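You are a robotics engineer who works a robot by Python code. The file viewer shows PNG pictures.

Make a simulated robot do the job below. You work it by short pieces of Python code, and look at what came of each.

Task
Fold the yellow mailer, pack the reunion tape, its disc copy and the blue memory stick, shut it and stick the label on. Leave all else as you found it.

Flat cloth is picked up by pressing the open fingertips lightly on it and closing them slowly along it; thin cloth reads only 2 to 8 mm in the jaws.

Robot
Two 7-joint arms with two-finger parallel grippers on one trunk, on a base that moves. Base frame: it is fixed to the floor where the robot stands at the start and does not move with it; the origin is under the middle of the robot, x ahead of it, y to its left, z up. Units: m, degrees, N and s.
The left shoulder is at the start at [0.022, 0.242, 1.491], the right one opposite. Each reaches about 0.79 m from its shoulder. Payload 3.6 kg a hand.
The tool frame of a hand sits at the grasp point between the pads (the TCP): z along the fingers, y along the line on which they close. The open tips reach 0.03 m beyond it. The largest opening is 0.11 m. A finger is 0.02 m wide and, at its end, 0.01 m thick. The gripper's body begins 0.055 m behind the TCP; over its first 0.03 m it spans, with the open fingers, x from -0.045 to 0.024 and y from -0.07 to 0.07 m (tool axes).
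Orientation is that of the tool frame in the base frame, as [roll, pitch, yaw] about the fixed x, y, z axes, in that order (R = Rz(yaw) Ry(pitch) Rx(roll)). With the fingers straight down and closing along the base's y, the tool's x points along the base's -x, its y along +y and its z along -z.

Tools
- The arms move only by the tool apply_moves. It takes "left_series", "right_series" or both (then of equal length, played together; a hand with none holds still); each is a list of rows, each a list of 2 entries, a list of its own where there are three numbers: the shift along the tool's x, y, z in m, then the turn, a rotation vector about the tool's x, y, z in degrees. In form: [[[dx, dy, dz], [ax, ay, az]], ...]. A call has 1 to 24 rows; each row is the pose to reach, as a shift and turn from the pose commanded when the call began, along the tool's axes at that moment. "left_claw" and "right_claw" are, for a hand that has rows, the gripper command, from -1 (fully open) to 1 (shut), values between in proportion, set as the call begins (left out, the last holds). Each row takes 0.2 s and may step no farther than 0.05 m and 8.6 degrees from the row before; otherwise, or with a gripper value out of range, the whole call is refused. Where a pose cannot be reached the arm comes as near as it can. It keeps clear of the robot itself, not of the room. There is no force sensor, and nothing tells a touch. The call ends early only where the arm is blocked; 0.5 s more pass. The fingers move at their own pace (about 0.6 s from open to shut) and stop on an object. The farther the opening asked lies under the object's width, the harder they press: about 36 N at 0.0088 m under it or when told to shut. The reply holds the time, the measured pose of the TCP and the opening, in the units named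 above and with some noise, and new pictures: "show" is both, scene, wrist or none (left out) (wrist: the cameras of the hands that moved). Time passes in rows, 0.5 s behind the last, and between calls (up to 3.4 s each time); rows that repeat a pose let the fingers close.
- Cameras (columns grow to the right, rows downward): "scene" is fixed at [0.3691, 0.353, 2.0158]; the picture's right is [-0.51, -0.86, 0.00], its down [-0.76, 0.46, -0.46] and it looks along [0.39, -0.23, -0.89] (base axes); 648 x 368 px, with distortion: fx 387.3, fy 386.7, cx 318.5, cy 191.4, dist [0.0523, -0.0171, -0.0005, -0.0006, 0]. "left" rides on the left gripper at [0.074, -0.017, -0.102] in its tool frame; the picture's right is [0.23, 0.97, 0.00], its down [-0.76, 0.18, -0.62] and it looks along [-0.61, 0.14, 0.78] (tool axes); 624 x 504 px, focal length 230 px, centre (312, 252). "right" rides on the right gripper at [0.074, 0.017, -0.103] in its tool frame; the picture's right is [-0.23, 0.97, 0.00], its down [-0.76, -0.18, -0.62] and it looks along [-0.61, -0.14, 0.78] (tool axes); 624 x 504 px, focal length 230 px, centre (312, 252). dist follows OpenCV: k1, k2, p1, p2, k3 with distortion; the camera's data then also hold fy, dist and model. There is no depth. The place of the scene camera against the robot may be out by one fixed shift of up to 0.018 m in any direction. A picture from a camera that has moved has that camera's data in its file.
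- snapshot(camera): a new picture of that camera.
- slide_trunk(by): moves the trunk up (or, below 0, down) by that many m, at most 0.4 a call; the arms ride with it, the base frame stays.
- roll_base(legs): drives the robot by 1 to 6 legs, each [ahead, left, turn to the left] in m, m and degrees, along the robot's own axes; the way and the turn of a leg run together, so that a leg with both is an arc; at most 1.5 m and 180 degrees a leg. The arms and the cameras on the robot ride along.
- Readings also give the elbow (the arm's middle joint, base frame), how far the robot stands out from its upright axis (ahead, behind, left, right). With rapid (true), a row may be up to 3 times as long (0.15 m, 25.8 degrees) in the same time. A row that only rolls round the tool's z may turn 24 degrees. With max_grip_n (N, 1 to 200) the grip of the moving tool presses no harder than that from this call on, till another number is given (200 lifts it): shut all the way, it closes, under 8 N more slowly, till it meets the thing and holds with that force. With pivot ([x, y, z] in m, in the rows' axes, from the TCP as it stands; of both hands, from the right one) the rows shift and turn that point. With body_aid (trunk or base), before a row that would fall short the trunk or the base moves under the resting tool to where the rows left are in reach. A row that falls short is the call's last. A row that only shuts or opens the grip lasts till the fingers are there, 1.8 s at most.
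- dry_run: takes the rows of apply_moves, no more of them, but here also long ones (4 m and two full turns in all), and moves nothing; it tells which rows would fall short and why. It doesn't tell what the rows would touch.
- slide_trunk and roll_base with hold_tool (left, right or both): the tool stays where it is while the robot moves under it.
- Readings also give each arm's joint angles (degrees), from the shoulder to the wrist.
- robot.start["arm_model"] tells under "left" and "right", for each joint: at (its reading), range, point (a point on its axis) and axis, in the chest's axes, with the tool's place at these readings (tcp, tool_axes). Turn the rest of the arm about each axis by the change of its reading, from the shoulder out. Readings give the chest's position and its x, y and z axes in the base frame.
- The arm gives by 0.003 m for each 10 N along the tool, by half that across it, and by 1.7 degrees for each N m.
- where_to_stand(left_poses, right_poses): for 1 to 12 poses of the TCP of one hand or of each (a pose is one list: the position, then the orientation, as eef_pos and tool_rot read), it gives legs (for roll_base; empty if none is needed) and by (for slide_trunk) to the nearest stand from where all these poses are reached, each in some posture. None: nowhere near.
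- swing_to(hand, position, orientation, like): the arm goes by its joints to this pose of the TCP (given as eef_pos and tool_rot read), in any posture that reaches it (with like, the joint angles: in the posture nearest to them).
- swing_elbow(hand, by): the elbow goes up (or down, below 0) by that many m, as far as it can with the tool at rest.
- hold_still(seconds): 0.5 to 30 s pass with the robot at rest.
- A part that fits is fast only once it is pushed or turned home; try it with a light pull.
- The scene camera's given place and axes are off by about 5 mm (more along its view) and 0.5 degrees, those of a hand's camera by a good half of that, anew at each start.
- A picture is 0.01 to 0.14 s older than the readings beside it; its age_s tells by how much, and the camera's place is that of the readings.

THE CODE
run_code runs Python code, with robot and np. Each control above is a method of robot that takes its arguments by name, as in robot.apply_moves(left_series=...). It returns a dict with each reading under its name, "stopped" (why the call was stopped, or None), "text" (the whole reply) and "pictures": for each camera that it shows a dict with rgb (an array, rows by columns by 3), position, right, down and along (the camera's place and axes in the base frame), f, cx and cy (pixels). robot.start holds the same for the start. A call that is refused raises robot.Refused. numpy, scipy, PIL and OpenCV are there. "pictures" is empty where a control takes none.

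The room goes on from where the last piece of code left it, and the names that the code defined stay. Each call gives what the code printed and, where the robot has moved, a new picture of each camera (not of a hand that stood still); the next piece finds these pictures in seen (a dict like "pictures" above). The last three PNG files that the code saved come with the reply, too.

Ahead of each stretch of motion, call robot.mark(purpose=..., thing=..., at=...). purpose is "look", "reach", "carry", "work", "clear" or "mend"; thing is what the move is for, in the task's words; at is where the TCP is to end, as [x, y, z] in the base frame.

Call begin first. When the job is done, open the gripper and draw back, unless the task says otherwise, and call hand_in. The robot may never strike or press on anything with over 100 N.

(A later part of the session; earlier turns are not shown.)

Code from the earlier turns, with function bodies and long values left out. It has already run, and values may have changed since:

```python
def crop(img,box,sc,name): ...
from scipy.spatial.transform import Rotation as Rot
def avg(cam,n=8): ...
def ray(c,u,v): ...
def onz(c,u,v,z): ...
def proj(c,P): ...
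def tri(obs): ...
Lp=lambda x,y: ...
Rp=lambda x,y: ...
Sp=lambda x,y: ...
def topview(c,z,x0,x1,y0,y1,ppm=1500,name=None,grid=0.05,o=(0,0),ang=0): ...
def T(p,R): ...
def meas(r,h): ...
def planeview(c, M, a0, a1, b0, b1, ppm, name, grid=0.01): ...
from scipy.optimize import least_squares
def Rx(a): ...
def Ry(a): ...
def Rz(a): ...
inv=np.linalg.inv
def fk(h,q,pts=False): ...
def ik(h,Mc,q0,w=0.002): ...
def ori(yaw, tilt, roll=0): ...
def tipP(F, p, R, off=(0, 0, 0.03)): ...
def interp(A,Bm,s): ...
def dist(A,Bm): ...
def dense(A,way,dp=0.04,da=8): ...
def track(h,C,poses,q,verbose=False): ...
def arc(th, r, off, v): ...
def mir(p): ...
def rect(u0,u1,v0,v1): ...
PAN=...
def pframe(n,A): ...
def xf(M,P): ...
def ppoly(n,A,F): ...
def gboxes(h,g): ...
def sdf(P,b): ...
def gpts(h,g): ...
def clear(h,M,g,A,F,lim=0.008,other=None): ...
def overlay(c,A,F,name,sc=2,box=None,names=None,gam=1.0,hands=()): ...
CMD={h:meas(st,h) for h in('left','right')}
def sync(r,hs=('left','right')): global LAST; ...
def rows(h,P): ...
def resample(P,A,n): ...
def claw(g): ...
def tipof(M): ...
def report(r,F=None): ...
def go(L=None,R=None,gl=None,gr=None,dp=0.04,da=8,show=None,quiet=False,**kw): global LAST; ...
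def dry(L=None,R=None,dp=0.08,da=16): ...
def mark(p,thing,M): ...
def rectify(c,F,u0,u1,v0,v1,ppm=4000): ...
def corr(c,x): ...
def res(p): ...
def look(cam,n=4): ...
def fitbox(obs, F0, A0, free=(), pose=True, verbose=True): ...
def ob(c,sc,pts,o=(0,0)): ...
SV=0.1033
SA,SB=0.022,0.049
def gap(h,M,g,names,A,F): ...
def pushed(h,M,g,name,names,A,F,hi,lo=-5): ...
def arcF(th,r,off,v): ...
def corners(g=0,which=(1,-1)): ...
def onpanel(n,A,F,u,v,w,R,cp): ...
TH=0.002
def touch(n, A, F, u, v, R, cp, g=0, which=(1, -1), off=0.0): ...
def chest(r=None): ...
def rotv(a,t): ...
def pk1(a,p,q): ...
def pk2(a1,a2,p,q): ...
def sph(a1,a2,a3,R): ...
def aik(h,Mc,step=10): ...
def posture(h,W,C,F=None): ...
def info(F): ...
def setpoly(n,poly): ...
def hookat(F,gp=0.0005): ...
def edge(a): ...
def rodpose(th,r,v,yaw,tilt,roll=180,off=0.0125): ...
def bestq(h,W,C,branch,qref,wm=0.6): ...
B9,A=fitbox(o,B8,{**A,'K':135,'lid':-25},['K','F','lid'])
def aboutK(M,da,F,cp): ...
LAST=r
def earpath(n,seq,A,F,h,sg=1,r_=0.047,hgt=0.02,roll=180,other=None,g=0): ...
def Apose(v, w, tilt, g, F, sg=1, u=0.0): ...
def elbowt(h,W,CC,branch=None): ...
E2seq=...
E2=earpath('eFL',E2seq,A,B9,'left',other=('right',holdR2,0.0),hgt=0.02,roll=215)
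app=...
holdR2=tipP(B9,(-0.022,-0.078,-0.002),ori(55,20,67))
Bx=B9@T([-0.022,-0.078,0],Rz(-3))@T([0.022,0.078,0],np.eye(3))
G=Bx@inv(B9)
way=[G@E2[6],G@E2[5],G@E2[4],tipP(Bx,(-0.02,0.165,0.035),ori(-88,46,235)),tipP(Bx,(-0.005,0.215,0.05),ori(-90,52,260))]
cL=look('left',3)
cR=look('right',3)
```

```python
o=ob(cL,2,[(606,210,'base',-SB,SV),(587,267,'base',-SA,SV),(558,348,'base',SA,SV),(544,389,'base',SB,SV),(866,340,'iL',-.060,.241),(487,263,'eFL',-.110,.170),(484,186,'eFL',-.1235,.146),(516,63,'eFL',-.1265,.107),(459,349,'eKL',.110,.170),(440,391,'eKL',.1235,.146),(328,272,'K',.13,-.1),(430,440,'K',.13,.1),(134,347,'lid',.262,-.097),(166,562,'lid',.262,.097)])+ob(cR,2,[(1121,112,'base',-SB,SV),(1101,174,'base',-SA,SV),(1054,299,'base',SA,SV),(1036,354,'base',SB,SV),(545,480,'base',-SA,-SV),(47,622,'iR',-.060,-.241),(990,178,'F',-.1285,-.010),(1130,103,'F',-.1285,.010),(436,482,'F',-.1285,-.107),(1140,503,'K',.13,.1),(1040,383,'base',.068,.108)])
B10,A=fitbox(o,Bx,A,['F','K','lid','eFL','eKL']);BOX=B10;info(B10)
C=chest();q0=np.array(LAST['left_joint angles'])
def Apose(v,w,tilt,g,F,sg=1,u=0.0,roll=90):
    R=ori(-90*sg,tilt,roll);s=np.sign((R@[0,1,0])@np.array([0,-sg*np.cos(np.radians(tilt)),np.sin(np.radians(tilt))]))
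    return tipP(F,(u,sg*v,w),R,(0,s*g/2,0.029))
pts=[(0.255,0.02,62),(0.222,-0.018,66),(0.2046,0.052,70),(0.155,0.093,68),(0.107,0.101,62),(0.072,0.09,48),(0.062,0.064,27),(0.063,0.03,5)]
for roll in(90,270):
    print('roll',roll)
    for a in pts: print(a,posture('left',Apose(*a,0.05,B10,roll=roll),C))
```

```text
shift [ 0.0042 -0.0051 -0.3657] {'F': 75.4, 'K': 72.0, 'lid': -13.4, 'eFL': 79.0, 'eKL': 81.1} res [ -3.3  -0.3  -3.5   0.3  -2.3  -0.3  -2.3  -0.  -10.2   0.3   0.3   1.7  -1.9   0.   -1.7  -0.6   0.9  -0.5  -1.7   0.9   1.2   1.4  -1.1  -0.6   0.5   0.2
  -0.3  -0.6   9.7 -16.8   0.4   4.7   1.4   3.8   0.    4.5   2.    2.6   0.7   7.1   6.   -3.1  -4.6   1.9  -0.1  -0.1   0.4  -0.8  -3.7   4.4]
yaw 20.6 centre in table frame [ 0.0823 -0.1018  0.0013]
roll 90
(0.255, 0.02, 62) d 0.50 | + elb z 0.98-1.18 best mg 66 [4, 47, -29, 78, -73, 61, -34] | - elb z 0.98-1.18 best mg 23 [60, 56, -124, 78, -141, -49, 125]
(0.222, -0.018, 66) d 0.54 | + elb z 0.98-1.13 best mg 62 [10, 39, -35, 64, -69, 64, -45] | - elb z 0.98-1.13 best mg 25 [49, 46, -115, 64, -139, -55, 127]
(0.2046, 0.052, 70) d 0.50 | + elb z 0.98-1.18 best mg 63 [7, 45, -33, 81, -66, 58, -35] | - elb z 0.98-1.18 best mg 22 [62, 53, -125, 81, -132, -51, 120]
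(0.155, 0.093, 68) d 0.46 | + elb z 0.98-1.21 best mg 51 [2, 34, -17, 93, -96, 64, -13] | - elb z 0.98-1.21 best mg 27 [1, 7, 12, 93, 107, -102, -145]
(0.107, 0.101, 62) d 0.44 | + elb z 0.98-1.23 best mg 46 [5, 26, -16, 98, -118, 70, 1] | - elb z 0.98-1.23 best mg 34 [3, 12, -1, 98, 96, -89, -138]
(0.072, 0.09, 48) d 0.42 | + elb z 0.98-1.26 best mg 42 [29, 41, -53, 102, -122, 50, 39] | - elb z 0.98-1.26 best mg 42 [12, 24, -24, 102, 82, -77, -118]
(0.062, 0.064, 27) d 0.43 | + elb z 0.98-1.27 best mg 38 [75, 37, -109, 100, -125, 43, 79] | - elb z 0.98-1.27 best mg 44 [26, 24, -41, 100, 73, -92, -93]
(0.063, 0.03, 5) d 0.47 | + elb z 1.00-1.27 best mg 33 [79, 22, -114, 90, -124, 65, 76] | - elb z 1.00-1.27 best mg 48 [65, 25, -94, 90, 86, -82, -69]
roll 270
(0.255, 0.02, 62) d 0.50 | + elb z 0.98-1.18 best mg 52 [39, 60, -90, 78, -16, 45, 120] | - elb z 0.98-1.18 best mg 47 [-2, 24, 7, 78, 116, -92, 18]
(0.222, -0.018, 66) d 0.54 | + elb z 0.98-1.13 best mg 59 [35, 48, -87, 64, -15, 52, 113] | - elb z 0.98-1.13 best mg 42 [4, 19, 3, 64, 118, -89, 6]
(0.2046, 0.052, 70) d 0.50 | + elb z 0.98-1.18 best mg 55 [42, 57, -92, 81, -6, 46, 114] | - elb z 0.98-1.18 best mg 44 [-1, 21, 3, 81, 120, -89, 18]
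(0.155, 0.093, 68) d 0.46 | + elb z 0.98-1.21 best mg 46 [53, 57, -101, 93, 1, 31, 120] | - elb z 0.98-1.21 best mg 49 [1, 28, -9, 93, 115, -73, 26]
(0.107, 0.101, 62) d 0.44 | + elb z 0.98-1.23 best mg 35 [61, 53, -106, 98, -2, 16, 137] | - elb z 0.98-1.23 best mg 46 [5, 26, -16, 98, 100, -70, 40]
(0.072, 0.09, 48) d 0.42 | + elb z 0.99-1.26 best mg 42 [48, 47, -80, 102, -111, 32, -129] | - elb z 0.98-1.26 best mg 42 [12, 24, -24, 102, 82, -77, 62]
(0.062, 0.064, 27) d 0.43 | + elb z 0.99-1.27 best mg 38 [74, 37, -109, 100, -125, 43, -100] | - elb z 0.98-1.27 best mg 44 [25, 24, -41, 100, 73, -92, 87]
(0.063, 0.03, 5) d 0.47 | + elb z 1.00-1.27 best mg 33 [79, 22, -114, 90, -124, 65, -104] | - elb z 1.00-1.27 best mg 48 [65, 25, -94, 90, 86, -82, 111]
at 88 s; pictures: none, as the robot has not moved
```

```python
A.update(eFL=82,eKL=82,oL=0,sL=0,iL=0)
def sidepose(st_,tilt,g,F,sg=1,l=0.04,u=0.0,roll=90,off=0.0):
    S='L' if sg>0 else 'R';AA={'o'+S:st_[0],'s'+S:st_[1],'i'+S:st_[2]}
    p=xf(pframe('i'+S,AA),[u,sg*(0.182+l),-TH-off])[0]
    return Apose(sg*p[1],p[2],tilt,g,F,sg,u,roll),AA
g1=0.058
app=[Apose(0.24,0.04,56,g1,B10,roll=175),Apose(0.258,0.012,64,g1,B10),Apose(0.25,-0.022,68,g1,B10),Apose(0.222,-0.016,70,g1,B10)]
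for M in dense(CMD['left'],app,0.015,15):
    c=clear('left',M,g1,A,B10,lim=0.005)
    if c: print(xf(inv(B10),tipof(M)),c)
SP=[]
def Bpt(M,g,F,sg=1):
    c=xf(inv(F)@M,[[0,g/2,0.029],[0,-g/2,0.029]]);return c[np.argmax(sg*c[:,1]-c[:,2])]
for st_,tl in [((18,7,5),72),((38,15,12),72),((56,23,19),68),((72,30,26),60),((84,37,33),50),((90,44,41),41),((90,52,48),34)]:
    M,AA=sidepose(st_,tl,g1,B10);SP.append(M);print(st_,'B',Bpt(M,g1,B10),clear('left',M,g1,{**A,**AA},B10,other=('right',holdR2,0),lim=0.006))
dry(L=app+SP)
```

```text
[[ 0.      0.2632 -0.0377]] ['iL/tip+ 4']
[[ 0.      0.2455 -0.0464]] ['iL/tip+ 3']
[[ 0.      0.231  -0.0436]] ['iL/tip+ -5']
(18, 7, 5) B [-0.      0.2309 -0.0138] ['iL/tip+ -6']
(38, 15, 12) B [-0.      0.2003  0.0254] ['iL/tip+ -5']
(56, 23, 19) B [-0.      0.1636  0.0455] ['iL/tip+ -4']
(72, 30, 26) B [-0.      0.1324  0.0488] ['oL/tip- 4', 'iL/tip+ -2']
(84, 37, 33) B [-0.      0.1135  0.0424] ['eFL/tip- 1', 'eKL/tip- 2', 'oL/tip- -2', 'iL/tip+ -1']
(90, 44, 41) B [-0.      0.1077  0.0339] ['eFL/tip- -1', 'eKL/tip- -1', 'oL/tip- -3', 'iL/tip+ -1']
(90, 52, 48) B [-0.      0.1115  0.0282] ['eFL/tip- -2', 'eKL/tip- -1', 'oL/tip- -0', 'iL/tip+ -1']
21 rows: every row is in reach
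at 88 s; pictures: scene
```

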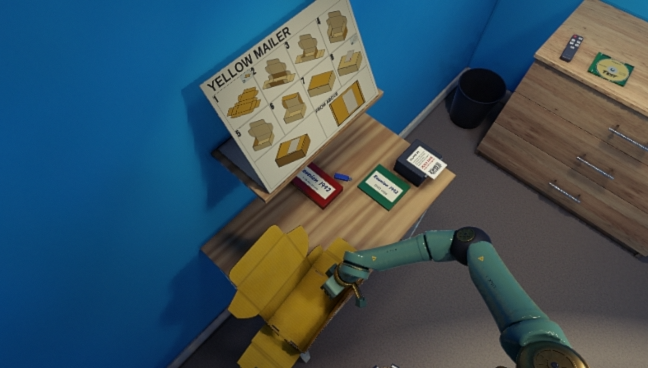

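```python
def sidepose(st_,tilt,g,F,sg=1,l=0.04,u=0.0,roll=90,backed=None):
    S='L' if sg>0 else 'R';AA={'o'+S:st_[0],'s'+S:st_[1],'i'+S:st_[2]}
    def mk(t):
        R=ori(-90*sg,t,roll);s=np.sign((R@[0,1,0])@np.array([0,-sg*np.cos(np.radians(t)),np.sin(np.radians(t))]))
        M=touch('i'+S,AA,F,u,sg*(0.182+l),R,np.array([0,s*(g/2+0.001),0.029]),g,(s,))
        return M,xf(inv(F@pframe('o'+S,AA))@M,corners(g,(-s,)))[:,2].max()+TH
    if backed is not None:
        ts=np.arange(tilt+25,tilt-25,-0.5);tilt=min(ts,key=lambda t:abs(mk(t)[1]-backed)+1e-5*abs(t-tilt))
    return mk(tilt)[0],AA,tilt
app=[Apose(0.243,0.045,56,g1,B10,roll=175),Apose(0.262,0.012,64,g1,B10),Apose(0.258,-0.024,68,g1,B10),Apose(0.226,-0.024,70,g1,B10)]
SP=[]
for st_,tl,bk in [((16,7,5),72,None),((36,15,12),72,None),((55,23,19),68,None),((72,30,26),60,None),((84,37,33),50,0.0),((90,44,41),41,0.001),((90,52,48),34,0.001)]:
    M,AA,t=sidepose(st_,tl,g1,B10,backed=bk);SP.append(M);print(st_,t,'B',Bpt(M,g1,B10),clear('left',M,g1,{**A,**AA},B10,other=('right',holdR2,0),lim=0.006))
holdR2=tipP(B9,(-0.022,-0.078,-0.005),ori(55,20,67))
mark('reach','yellow mailer left side wall',app[-1])
r=go(L=app,R=[holdR2],gl=g1,dp=0.04,da=8.4)
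mark('work','yellow mailer left side wall',SP[4])
r=go(L=SP[:5],dp=0.028)
cL=look('left',3);cR=look('right',3)
AA={**A,'oL':84,'sL':37,'iL':33}
overlay(cL,AA,B10,'a.png',2,gam=0.7);overlay(cR,AA,B10,'b.png',2,gam=0.7)
```

```text
(16, 7, 5) 72 B [-0.      0.2363 -0.0253] ['iL/tip+ -2']
(36, 15, 12) 72 B [-0.      0.2085  0.0193] ['iL/tip+ -0']
(55, 23, 19) 68 B [-0.      0.1678  0.0442] ['iL/tip+ -2']
(72, 30, 26) 60 B [-0.      0.1329  0.048 ] ['oL/tip- 4', 'iL/tip+ -2']
(84, 37, 33) 50.0 B [-0.      0.1141  0.0417] ['eFL/tip- 1', 'eKL/tip- 2', 'oL/tip- -2', 'iL/tip+ -1']
(90, 44, 41) 40.5 B [-0.      0.1088  0.0336] ['eFL/tip- -2', 'eKL/tip- -1', 'oL/tip- -2', 'iL/tip+ -1']
(90, 52, 48) 40.0 B [-0.      0.1086  0.0227] ['eFL/tip- -3', 'eKL/tip- -2', 'oL/tip- -3', 'iL/tip+ -1']
left tip [ 0.0005  0.2321 -0.0505] err mm [ 0.5 -2.9  1.1] deg 0.3 w 0.0584 q [ 35.  44. -91.  55. -11.  62. -75.] elb t 0.58 z 1.08
right tip [-0.0255 -0.0734  0.0004] err mm [ 0.2 -0.3  5.4] deg 0.4 w 0.0001 q [  67.   29. -102.   84. -120.   51. -144.] elb t -0.23 z 1.15
t 93.6 stopped None
left tip [-0.0016  0.094   0.068 ] err mm [-1.6 -0.8  4.7] deg 0.3 w 0.0583 q [  79.   43. -125.  102.   -6.    0.  -20.] elb t 0.56 z 1.20
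right tip [-0.0255 -0.0734  0.0004] err mm [ 0.2 -0.3  5.4] deg 0.4 w 0.0001 q [  67.   29. -102.   84. -120.   51. -144.] elb t -0.23 z 1.15
t 95.9 stopped None
at 96 s; pictures: scene, left, a.png, b.png
```

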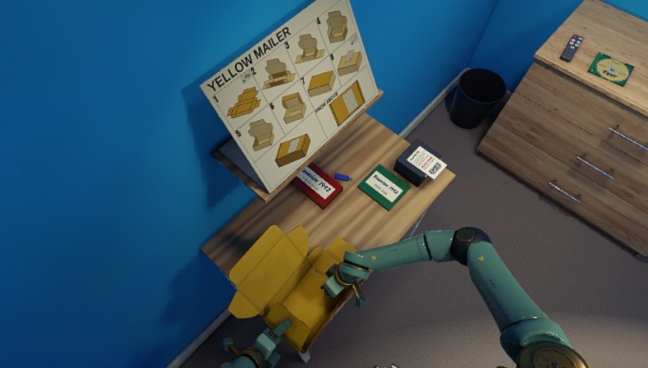

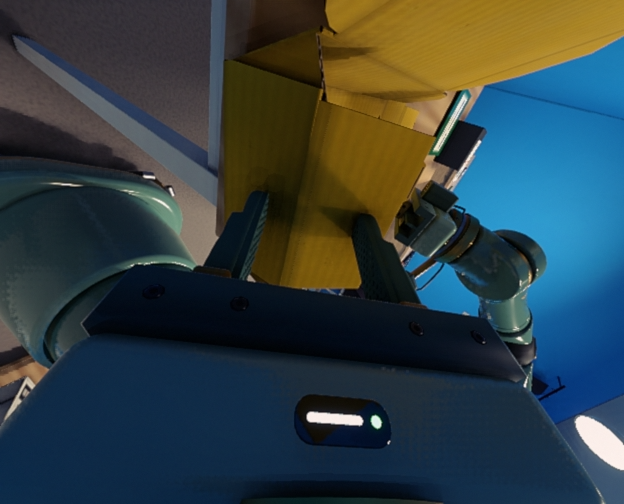

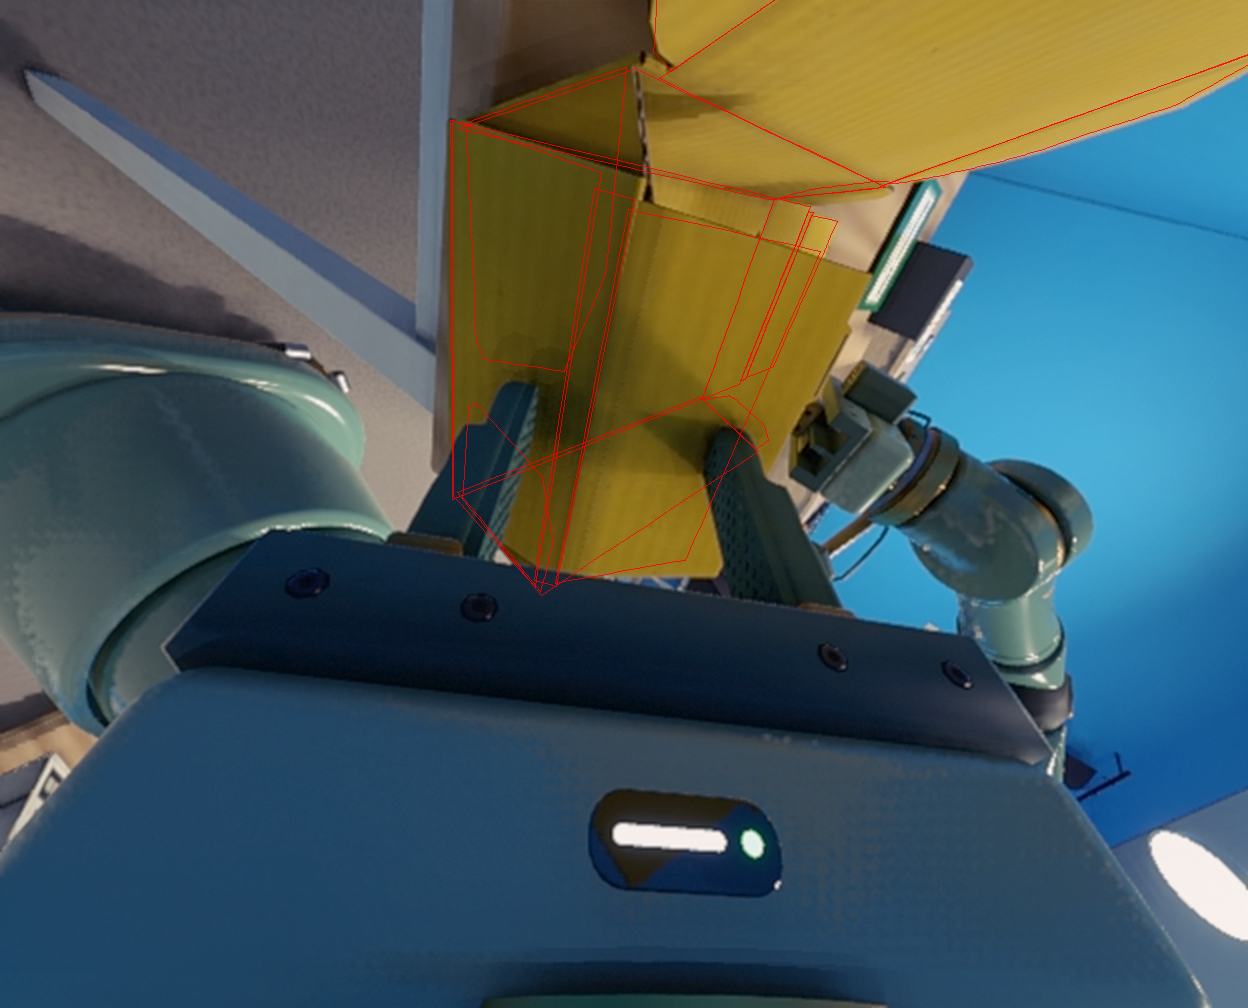

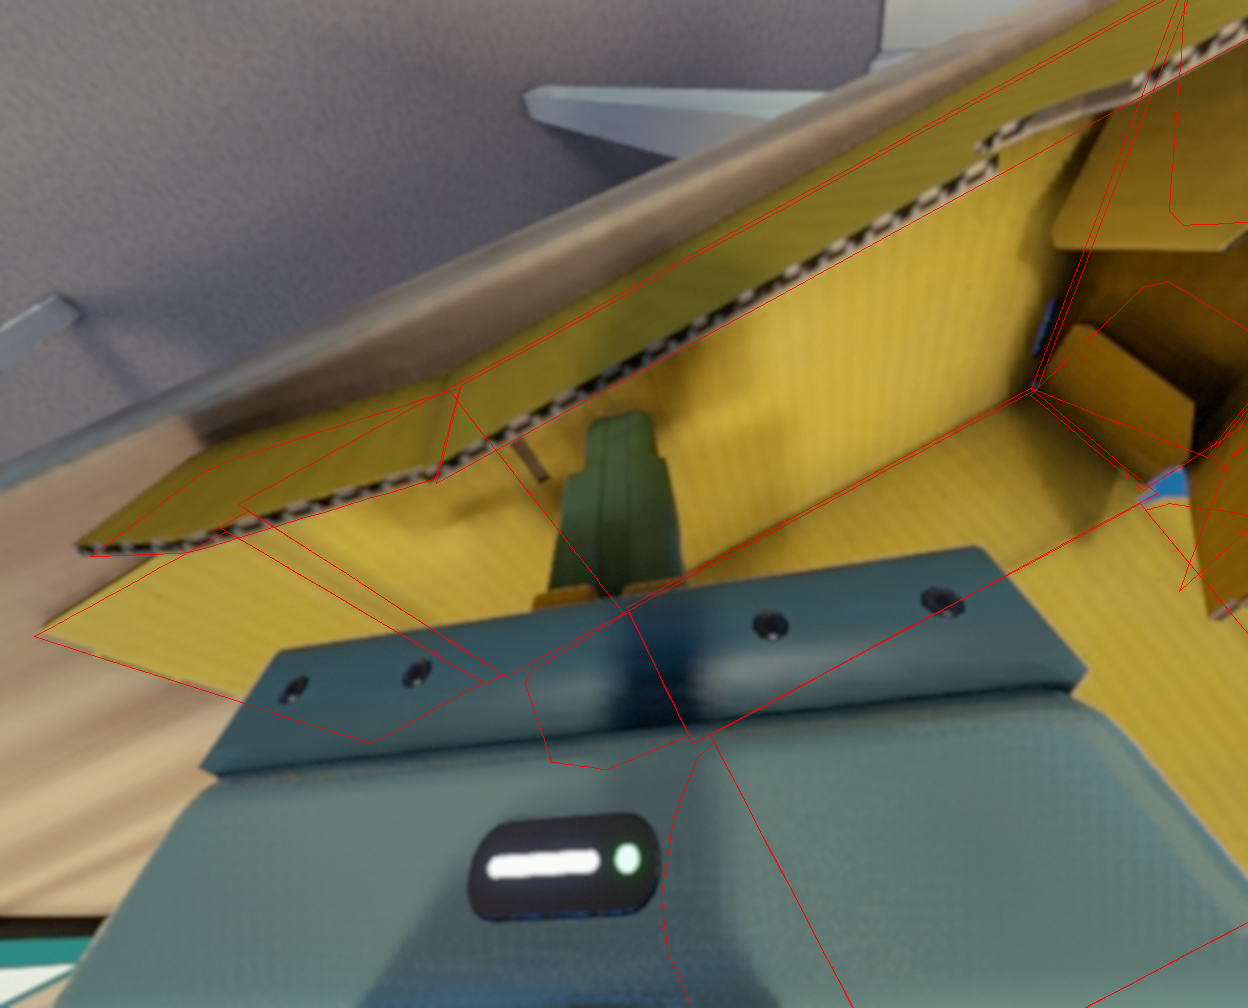

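```python
setpoly('oL',rect(-.0685,.0685,.11,.173));setpoly('oR',mir(rect(-.0685,.0685,.11,.173)))
iw=[(-.0635,.182),(.0635,.182),(.060,.241),(.046,.241),(.045,.244),(.026,.244),(.025,.241),(-.025,.241),(-.026,.244),(-.045,.244),(-.046,.241),(-.060,.241)]
setpoly('iL',iw);setpoly('iR',mir(iw))
o=ob(cL,2,[(640,178,'oL',.0685,.173),(653,203,'iL',.0635,.182),(868,272,'iL',.060,.241),(452,120,'oL',.0685,.111),(640,58,'K',.1295,.107)])+ob(cR,2,[(1194,405,'eKL',.110,.170),(1082,324,'eKL',.0735,.170),(1222,250,'eFL',-.110,.170),(1057,246,'eFL',-.0735,.170),(1213,620,'iL',.060,.241),(1054,299,'base',SA,SV),(1036,354,'base',SB,SV),(545,480,'base',-SA,-SV),(1040,383,'base',.068,.108),(995,168,'F',-.1285,-.010),(436,482,'F',-.1285,-.107)])
B11,A=fitbox(o,B10,AA,['oL','sL','iL','eKL','eFL','K','F'])
Mm=meas(LAST,'left')
for n in('iL','oL'): print(n,xf(inv(B11@pframe(n,A))@Mm,corners(g1)).round(4).tolist())
overlay(cL,A,B11,'a.png',3,(180,0,500,320),gam=0.7,names=['oL','sL','iL','eKL','K'])
```

```text
shift [-0.0004 -0.0001  0.3201] {'oL': 97.7, 'sL': 78.4, 'iL': -45.0, 'eKL': 108.6, 'eFL': 127.5, 'K': 70.3, 'F': 75.1} res [ 0.7 -0.1  1.8  1.1 -5.   1.2  0.7 -0.7 -4.2  2.7 -1.6  0.6  4.5  3.4 -0.7 -1.1  0.4  2.3  1.1  1.5  2.1  2.9  0.8  3.8  2.   3.5 -2.9  3.7  3.4  0.3 -1.8
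  1.1]
iL [[-0.0098, 0.2158, -0.0084], [-0.0098, 0.2238, -0.0085], [-0.0096, 0.1558, -0.0073], [-0.0096, 0.1478, -0.0072], [0.0082, 0.2159, -0.0084], [0.0082, 0.2239, -0.0085], [0.0084, 0.1559, -0.0073], [0.0084, 0.1479, -0.0072]]
oL [[-0.0098, 0.2068, 0.0202], [-0.0098, 0.2136, 0.0245], [-0.0096, 0.1562, -0.0119], [-0.0096, 0.1494, -0.0162], [0.0082, 0.2069, 0.0202], [0.0082, 0.2137, 0.0245], [0.0084, 0.1562, -0.0119], [0.0084, 0.1495, -0.0162]]
at 96 s; pictures: a.png
```

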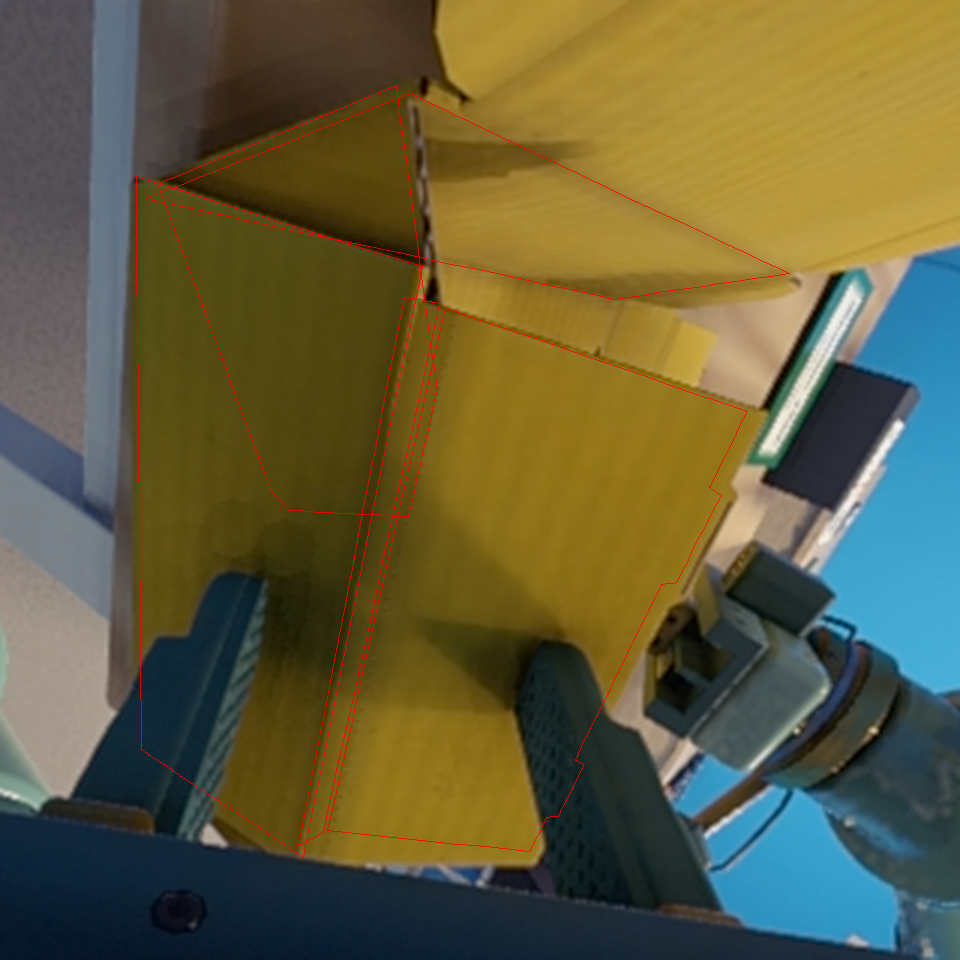

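```python
def pframe(n,A):
    par,hp,ax,_=PAN[n]
    if par is None: return np.eye(4)
    R=Rot.from_rotvec(np.array(ax)*np.radians(A.get(n,0))).as_matrix();p=np.array([hp[0],hp[1],-0.001])
    return pframe(par,A)@T(p-R@p,R)
def f(p):
    AA={**A,'oL':p[0],'sL':p[1]*0.55,'iL':p[1]*0.45};F=B11@T([p[2],p[3],0],np.eye(3));o=[]
    for c,x,y,n,u,v,w in [(cL,640/2,178/2,'oL',.0685,.173,-.002),(cL,868/2,272/2,'iL',.060,.241,-.002),(cL,452/2,120/2,'oL',.0685,.11,-.002),(cR,1213/2,620/2,'iL',.060,.241,0),(cL,180+540/3,865/3,'iL',-.060,.241,-.002),(cL,180+735/3,497/3,'iL',.045,.244,-.002)]:
        o+=list(proj(c,xf(F@pframe(n,AA),[u,v,w]))[0]-[x-.5,y-.5])
    o.append((xf(inv(F@pframe('iL',AA))@Mm,corners(g1,(1,)))[:,2].max()+TH)*1500)
    return np.r_[o,p[2:]*500]
s=least_squares(f,[95,40,0,0],x_scale=[5,5,.01,.01]);print(s.x,s.fun.round(1))
A.update(oL=s.x[0],sL=s.x[1]*.55,iL=s.x[1]*.45,eFL=108,eKL=108)
for n in('iL','oL'): print(n,xf(inv(B11@pframe(n,A))@Mm,corners(g1)).round(4).tolist()[:4])
print(xf(inv(B11)@Mm,corners(g1))[:4])
overlay(cL,A,B11,'a.png',3,(180,0,500,320),gam=0.7,names=['oL','sL','iL','eKL','K']);overlay(cR,A,B11,'b.png',4,(450,0,624,340),gam=0.7,names=['oL','sL','iL','eKL','eFL'])
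```

```text
[94.3261 46.7683  0.0002 -0.0024] [-2.2 -1.  -0.8  2.3  0.2 -1.3  1.4  3.5 -1.2 -2.8 -1.3  0.5 -2.6  0.1 -1.2]
iL [[-0.0098, 0.2154, -0.0022], [-0.0098, 0.2233, -0.0037], [-0.0096, 0.1565, 0.0092], [-0.0096, 0.1487, 0.0108]]
oL [[-0.0098, 0.2049, 0.0264], [-0.0098, 0.2114, 0.0311], [-0.0096, 0.1562, -0.0086], [-0.0096, 0.1497, -0.0133]]
[[-0.0098  0.0755  0.0915]
 [-0.0098  0.0703  0.0977]
 [-0.0096  0.1141  0.0456]
 [-0.0096  0.1193  0.0395]]
at 96 s; pictures: a.png, b.png
```

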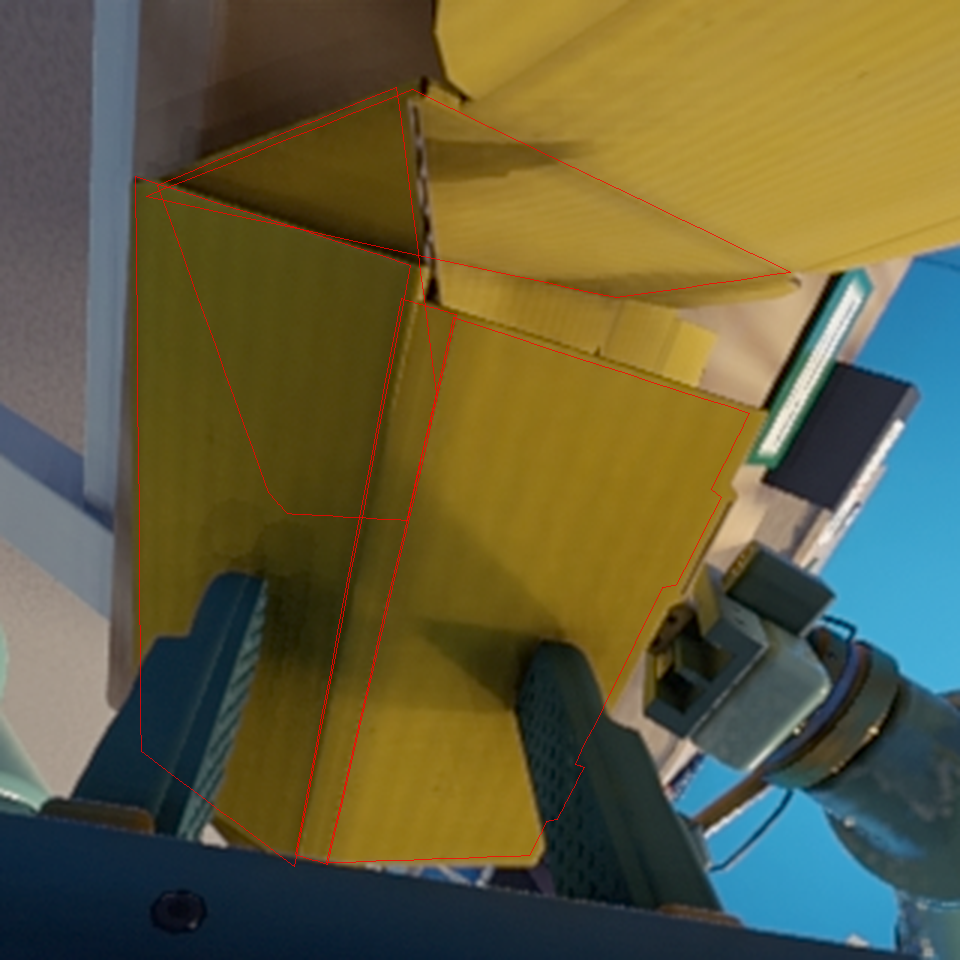

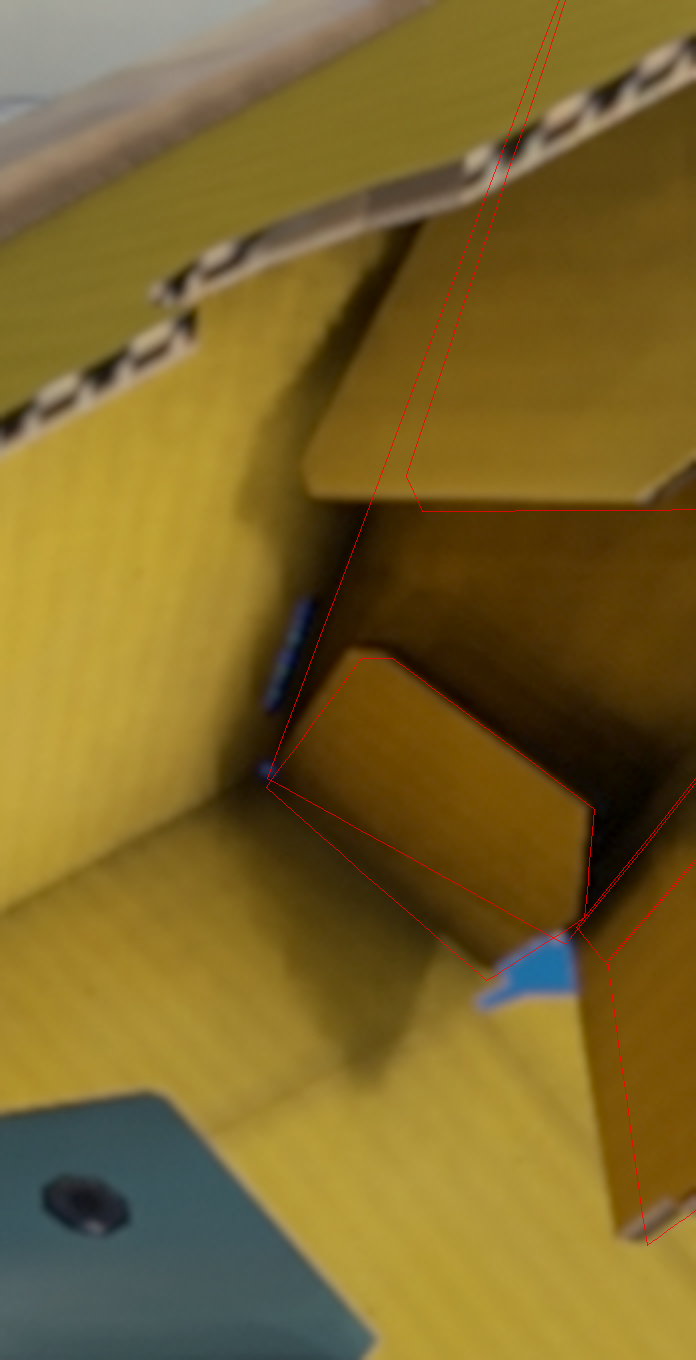

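```python
B11=B11@T([0,-0.002,0],np.eye(3));BOX=B11
CMD['left'][:3,3]+=B11[:3,:3]@np.array([0.0,-0.002,0.002])
g2=0.05;SP=[]
for st_,tl,bk in [((91,34,29),46,-0.002),((89,43,39),38,0.0),((88,52,48),30,0.0),((88,58,54),24,0.0)]:
    M,AA,t=sidepose(st_,tl,g2,B11,l=0.035,backed=bk);SP.append(M);print(st_,t,'B',Bpt(M,g2,B11),clear('left',M,g2,{**A,**AA,'eFL':92,'eKL':92},B11,other=('right',holdR2,0),lim=0.004))
dry(L=SP)
```

```text
(91, 34, 29) 41.0 B [0.     0.1112 0.0521] ['oL/tip- 1', 'iL/tip+ -1']
(89, 43, 39) 38.0 B [-0.      0.1109  0.0437] ['oL/tip- -0', 'iL/tip+ -1']
(88, 52, 48) 36.5 B [-0.      0.1115  0.0335] ['oL/tip- -0', 'iL/tip+ -1']
(88, 58, 54) 39.0 B [-0.      0.1111  0.0239] ['oL/tip- -2', 'iL/tip+ -1']
4 rows: every row is in reach
at 96 s; pictures: scene
```

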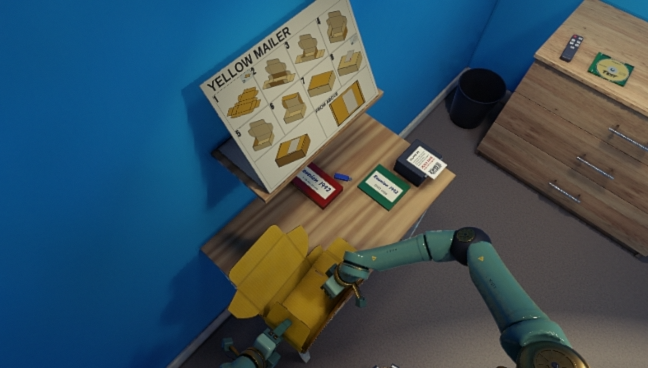

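```python
mark('work','yellow mailer left side wall',SP[2])
r=go(L=SP[:3],gl=g2,dp=0.012,max_grip_n=8)
cL=look('left',3);cR=look('right',3)
AA={**A,'oL':88,'sL':52,'iL':48,'eFL':95,'eKL':95}
overlay(cL,AA,B11,'a.png',3,(160,0,520,320),gam=0.7,names=['oL','sL','iL','eKL','K']);overlay(cR,AA,B11,'b.png',4,(424,0,624,340),gam=0.7,names=['oL','sL','iL','eKL','eFL'])
```

```text
left tip [-0.      0.0918  0.0499] err mm [-0.   0.9  2.3] deg 0.2 w 0.0524 q [  94.   28. -143.  102.    6.   -7.  -11.] elb t 0.47 z 1.26
right tip [-0.0256 -0.0712  0.0005] err mm [ 0.2 -0.3  5.5] deg 0.4 w 0.0001 q [  67.   29. -102.   84. -120.   51. -144.] elb t -0.23 z 1.15
t 97.9 stopped None
at 98 s; pictures: scene, left, a.png, b.png
```

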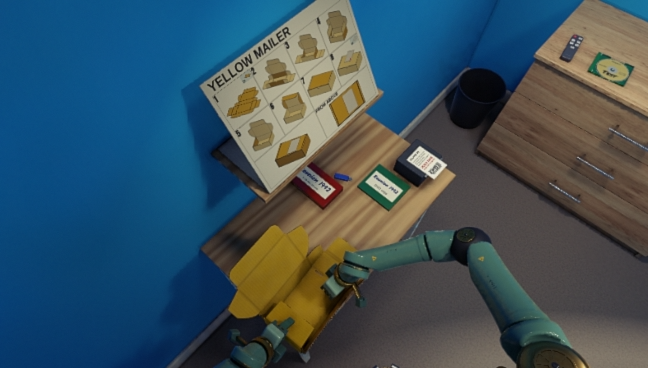

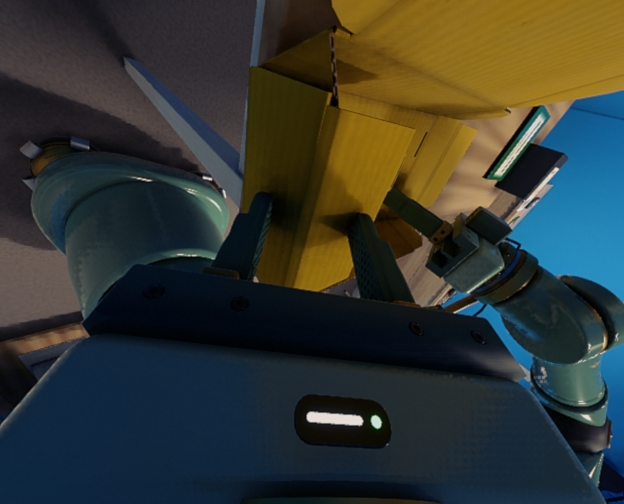

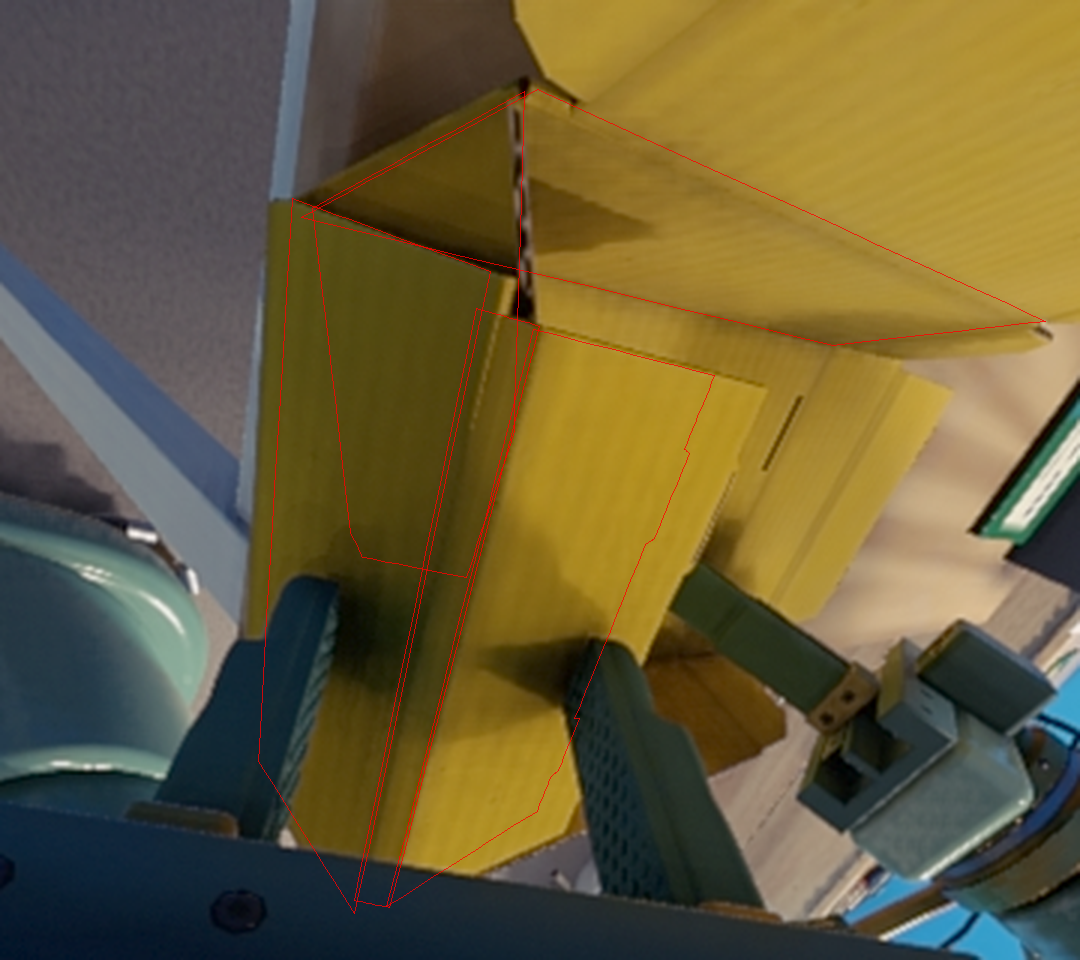

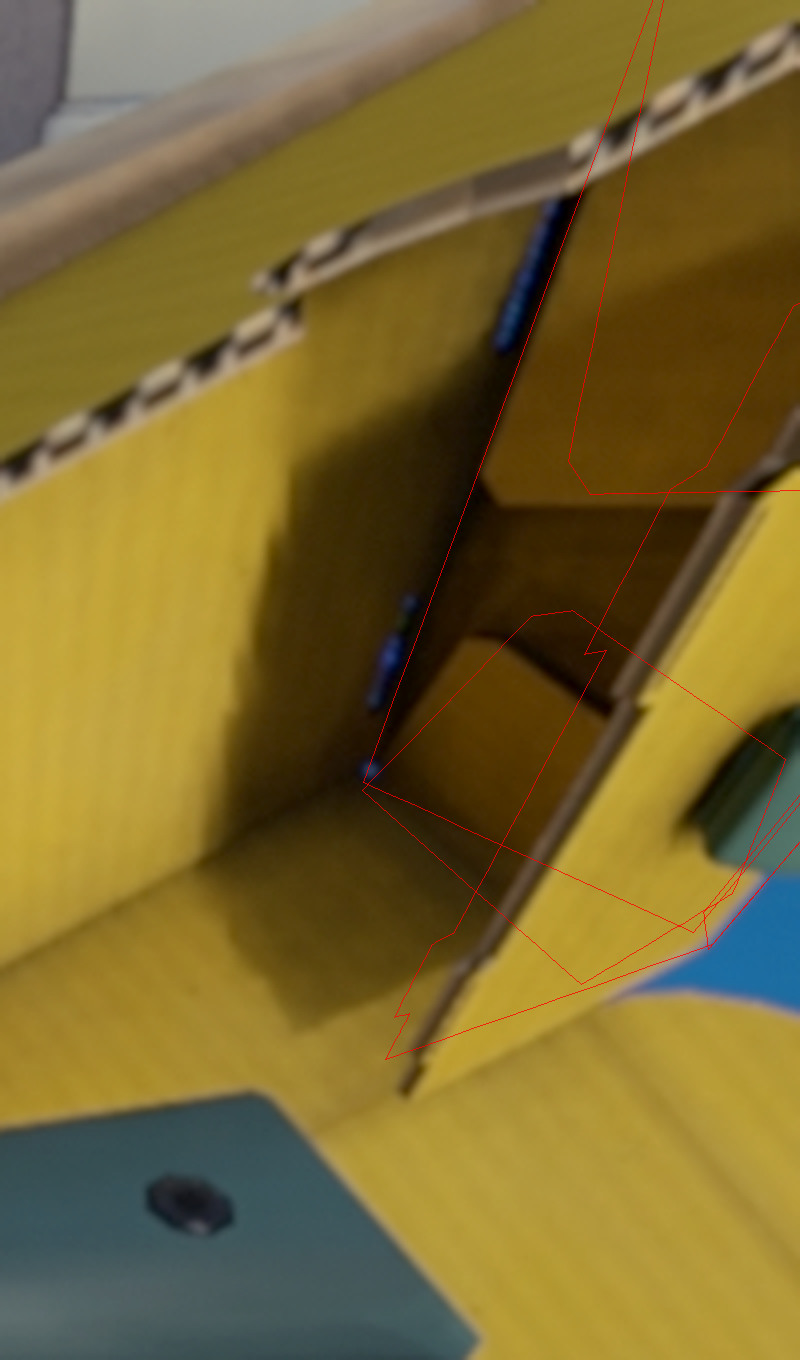

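```python
B11=B11@T([0,0.002,0],np.eye(3));BOX=B11
g3=0.041;SP=[]
for st_,tl,bk in [((89,56,54),24,0.0),((89,62,60),14,0.0),((89,67,65),8,0.001)]:
    M,AA,t=sidepose(st_,tl,g3,B11,l=0.036,backed=None);SP.append(M);print(st_,t,'B',Bpt(M,g3,B11),clear('left',M,g3,{**A,**AA,'eFL':92,'eKL':92},B11,other=('right',holdR2,0),lim=0.006))
print(Bpt(meas(LAST,'left'),0.0524,B11))
dry(L=SP)
```

```text
(89, 56, 54) 24 B [-0.      0.1077  0.0393] ['eFL/tip- 2', 'eKL/tip- 3', 'oL/tip- -4', 'sL/tip- 5', 'iL/tip+ -2']
(89, 62, 60) 14 B [-0.      0.1126  0.0385] ['oL/tip- 1', 'sL/tip- 6', 'iL/tip+ -2']
(89, 67, 65) 8 B [-0.      0.1166  0.0369] ['oL/tip- 4', 'iL/tip+ -2']
[0.     0.1114 0.0351]
3 rows: every row is in reach
at 98 s; pictures: scene
```

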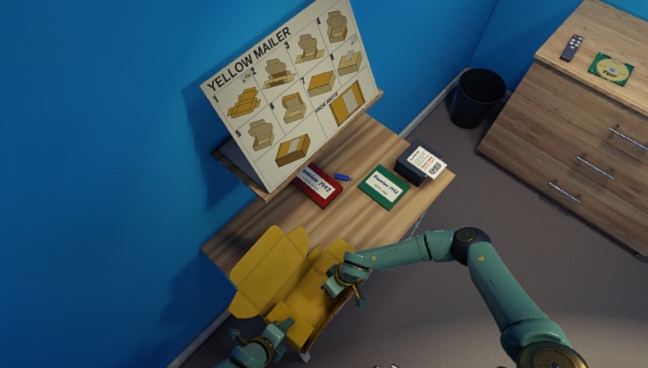

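```python
def Bpose(v,w,tilt,g,F,sg=1,u=0.0,roll=90):
    R=ori(-90*sg,tilt,roll);s=np.sign((R@[0,1,0])@np.array([0,-sg*np.cos(np.radians(tilt)),np.sin(np.radians(tilt))]))
    return tipP(F,(u,sg*v,w),R,(0,-s*g/2,0.029))
W1=Bpose(0.113,0.032,17,0.044,B11);W2=Bpose(0.113,0.030,6,0.034,B11);W3=Bpose(0.1125,0.026,0,0.02,B11)
for M,g in((W1,.044),(W2,.034),(W3,.02)): print(clear('left',M,g,{**A,'oL':90,'sL':65,'iL':65,'eFL':92,'eKL':92},B11,other=('right',holdR2,0),lim=0.004))
dry(L=[W1,W2,W3],da=6)
mark('work','yellow mailer left side wall',W2)
r=go(L=[W1],gl=0.043,da=5)
r=go(L=[W2],gl=0.032,da=4)
cL=look('left',3);cR=look('right',3)
AA={**A,'oL':90,'sL':70,'iL':65,'eFL':95,'eKL':95}
overlay(cL,AA,B11,'a.png',3,(160,0,520,320),gam=0.7,names=['oL','sL','iL','eKL','K']);overlay(cR,AA,B11,'b.png',4,(424,0,624,340),gam=0.7,names=['oL','sL','iL','eKL','eFL'])
```

```text
['oL/tip- 2', 'iL/tip+ 2']
['oL/tip- 1', 'iL/tip+ -6']
['oL/fin- 1', 'sL/fin- 1', 'iL/tip+ -2']
7 rows: every row is in reach
left tip [-0.0012  0.0906  0.0548] err mm [-1.2 -1.1 17.3] deg 2.4 w 0.0471 q [ 101.   16. -146.  100.   80.  -20.  -64.] elb t 0.42 z 1.30
right tip [-0.0256 -0.0732  0.0006] err mm [ 0.2 -0.3  5.6] deg 0.6 w 0.0001 q [  67.   29. -102.   84. -120.   51. -144.] elb t -0.23 z 1.15
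t 99.2 stopped None
STOPPED t: 100.2
left_eef_pos: [0.558, 0.3567, 0.8887]
left_tool_rot: [163.9, -0.1, 20.6]
left_width: 0.0575
left_joint angles: [102.5, 14.4, -145.9, 99.8, 88.0, -23.2, -67.5]
left_elbow: [0.4761, 0.5637, 1.3044]
right_eef_pos: [0.5929, 0.1759, 0.8344]
right_tool_rot: [161.4, 8.4, -169.2]
right_width: 0.0001
right_joint angles: [67.5, 29.1, -102.5, 84.6, -121.0, 51.2, -143.1]
right_elbow: [0.4516, -0.1048, 1.1504]
left joints allow a turn about the tool's z of: [100.0, -240.0]
trunk travel left (down, up): [-0.399, 0.364]
robot x, y, heading: [0.1375, 0.2524, 2.3]
stands out: [0.506, 0.306, 0.373, 0.441]
chest position: [0.1618, 0.2498, 1.2857]
chest axes: [[0.9966, 0.0388, -0.0733], [-0.0389, 0.9992, 0.0001], [0.0732, 0.0027, 0.9973]]
stopped in row 3 (left hand): the arm was blocked; the commanded pose is now the measured one
left tip [0.0033 0.0898 0.0556] err mm [ 3.3 -6.2 24.8] deg 10.1 w 0.0575 q [ 102.   14. -146.  100.   88.  -23.  -68.] elb t 0.40 z 1.30
right tip [-0.0228 -0.0746  0.002 ] err mm [ 3.  -1.7  7. ] deg 0.7 w 0.0001 q [  68.   29. -102.   85. -121.   51. -143.] elb t -0.23 z 1.15
t 100.2 stopped stopped in row 3 (left hand): the arm was blocked; the commanded pose is now the measured one
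Traceback (most recent call last):
  File "code68", line 10, in <module>
    r=go(L=[W2],gl=0.032,da=4)
  File "code10", line 120, in go
    print('STOPPED',r['text']);report(r);raise RuntimeError('stopped')
                                         ^^^^^^^^^^^^^^^^^^^^^^^^^^^^^
RuntimeError: stopped
at 100 s; pictures: scene, left
```

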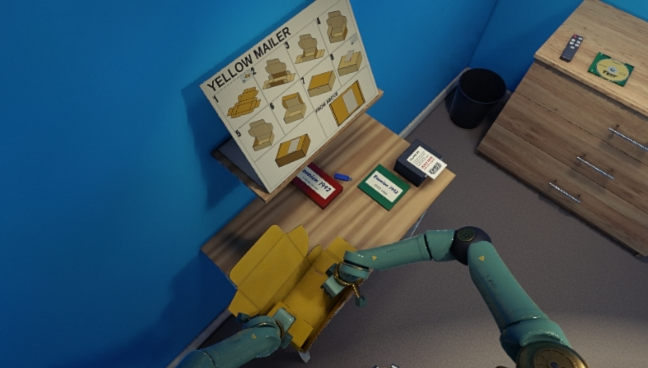

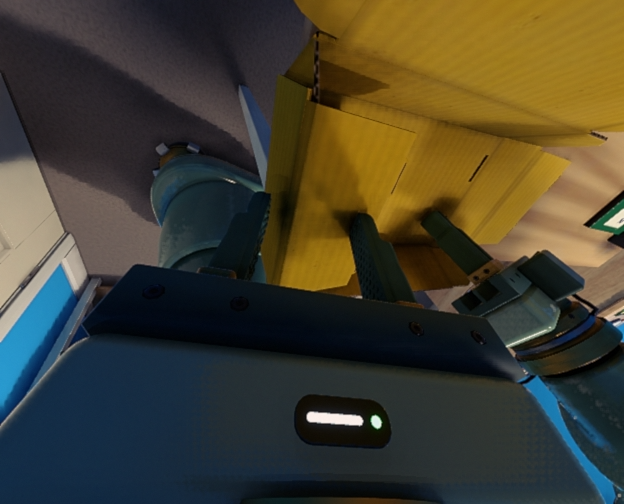

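```python
sync(LAST,('left',))
cL=look('left',4);cR=look('right',4)
def gam(c,g=0.6): return np.clip((c['rgb']/255.)**g*255,0,255).astype(np.uint8)
crop(gam(cL),(230,0,490,320),4,'a.png');crop(gam(cR),(424,0,624,340),4,'b.png')
```

```text
at 100 s; pictures: a.png, b.png
```

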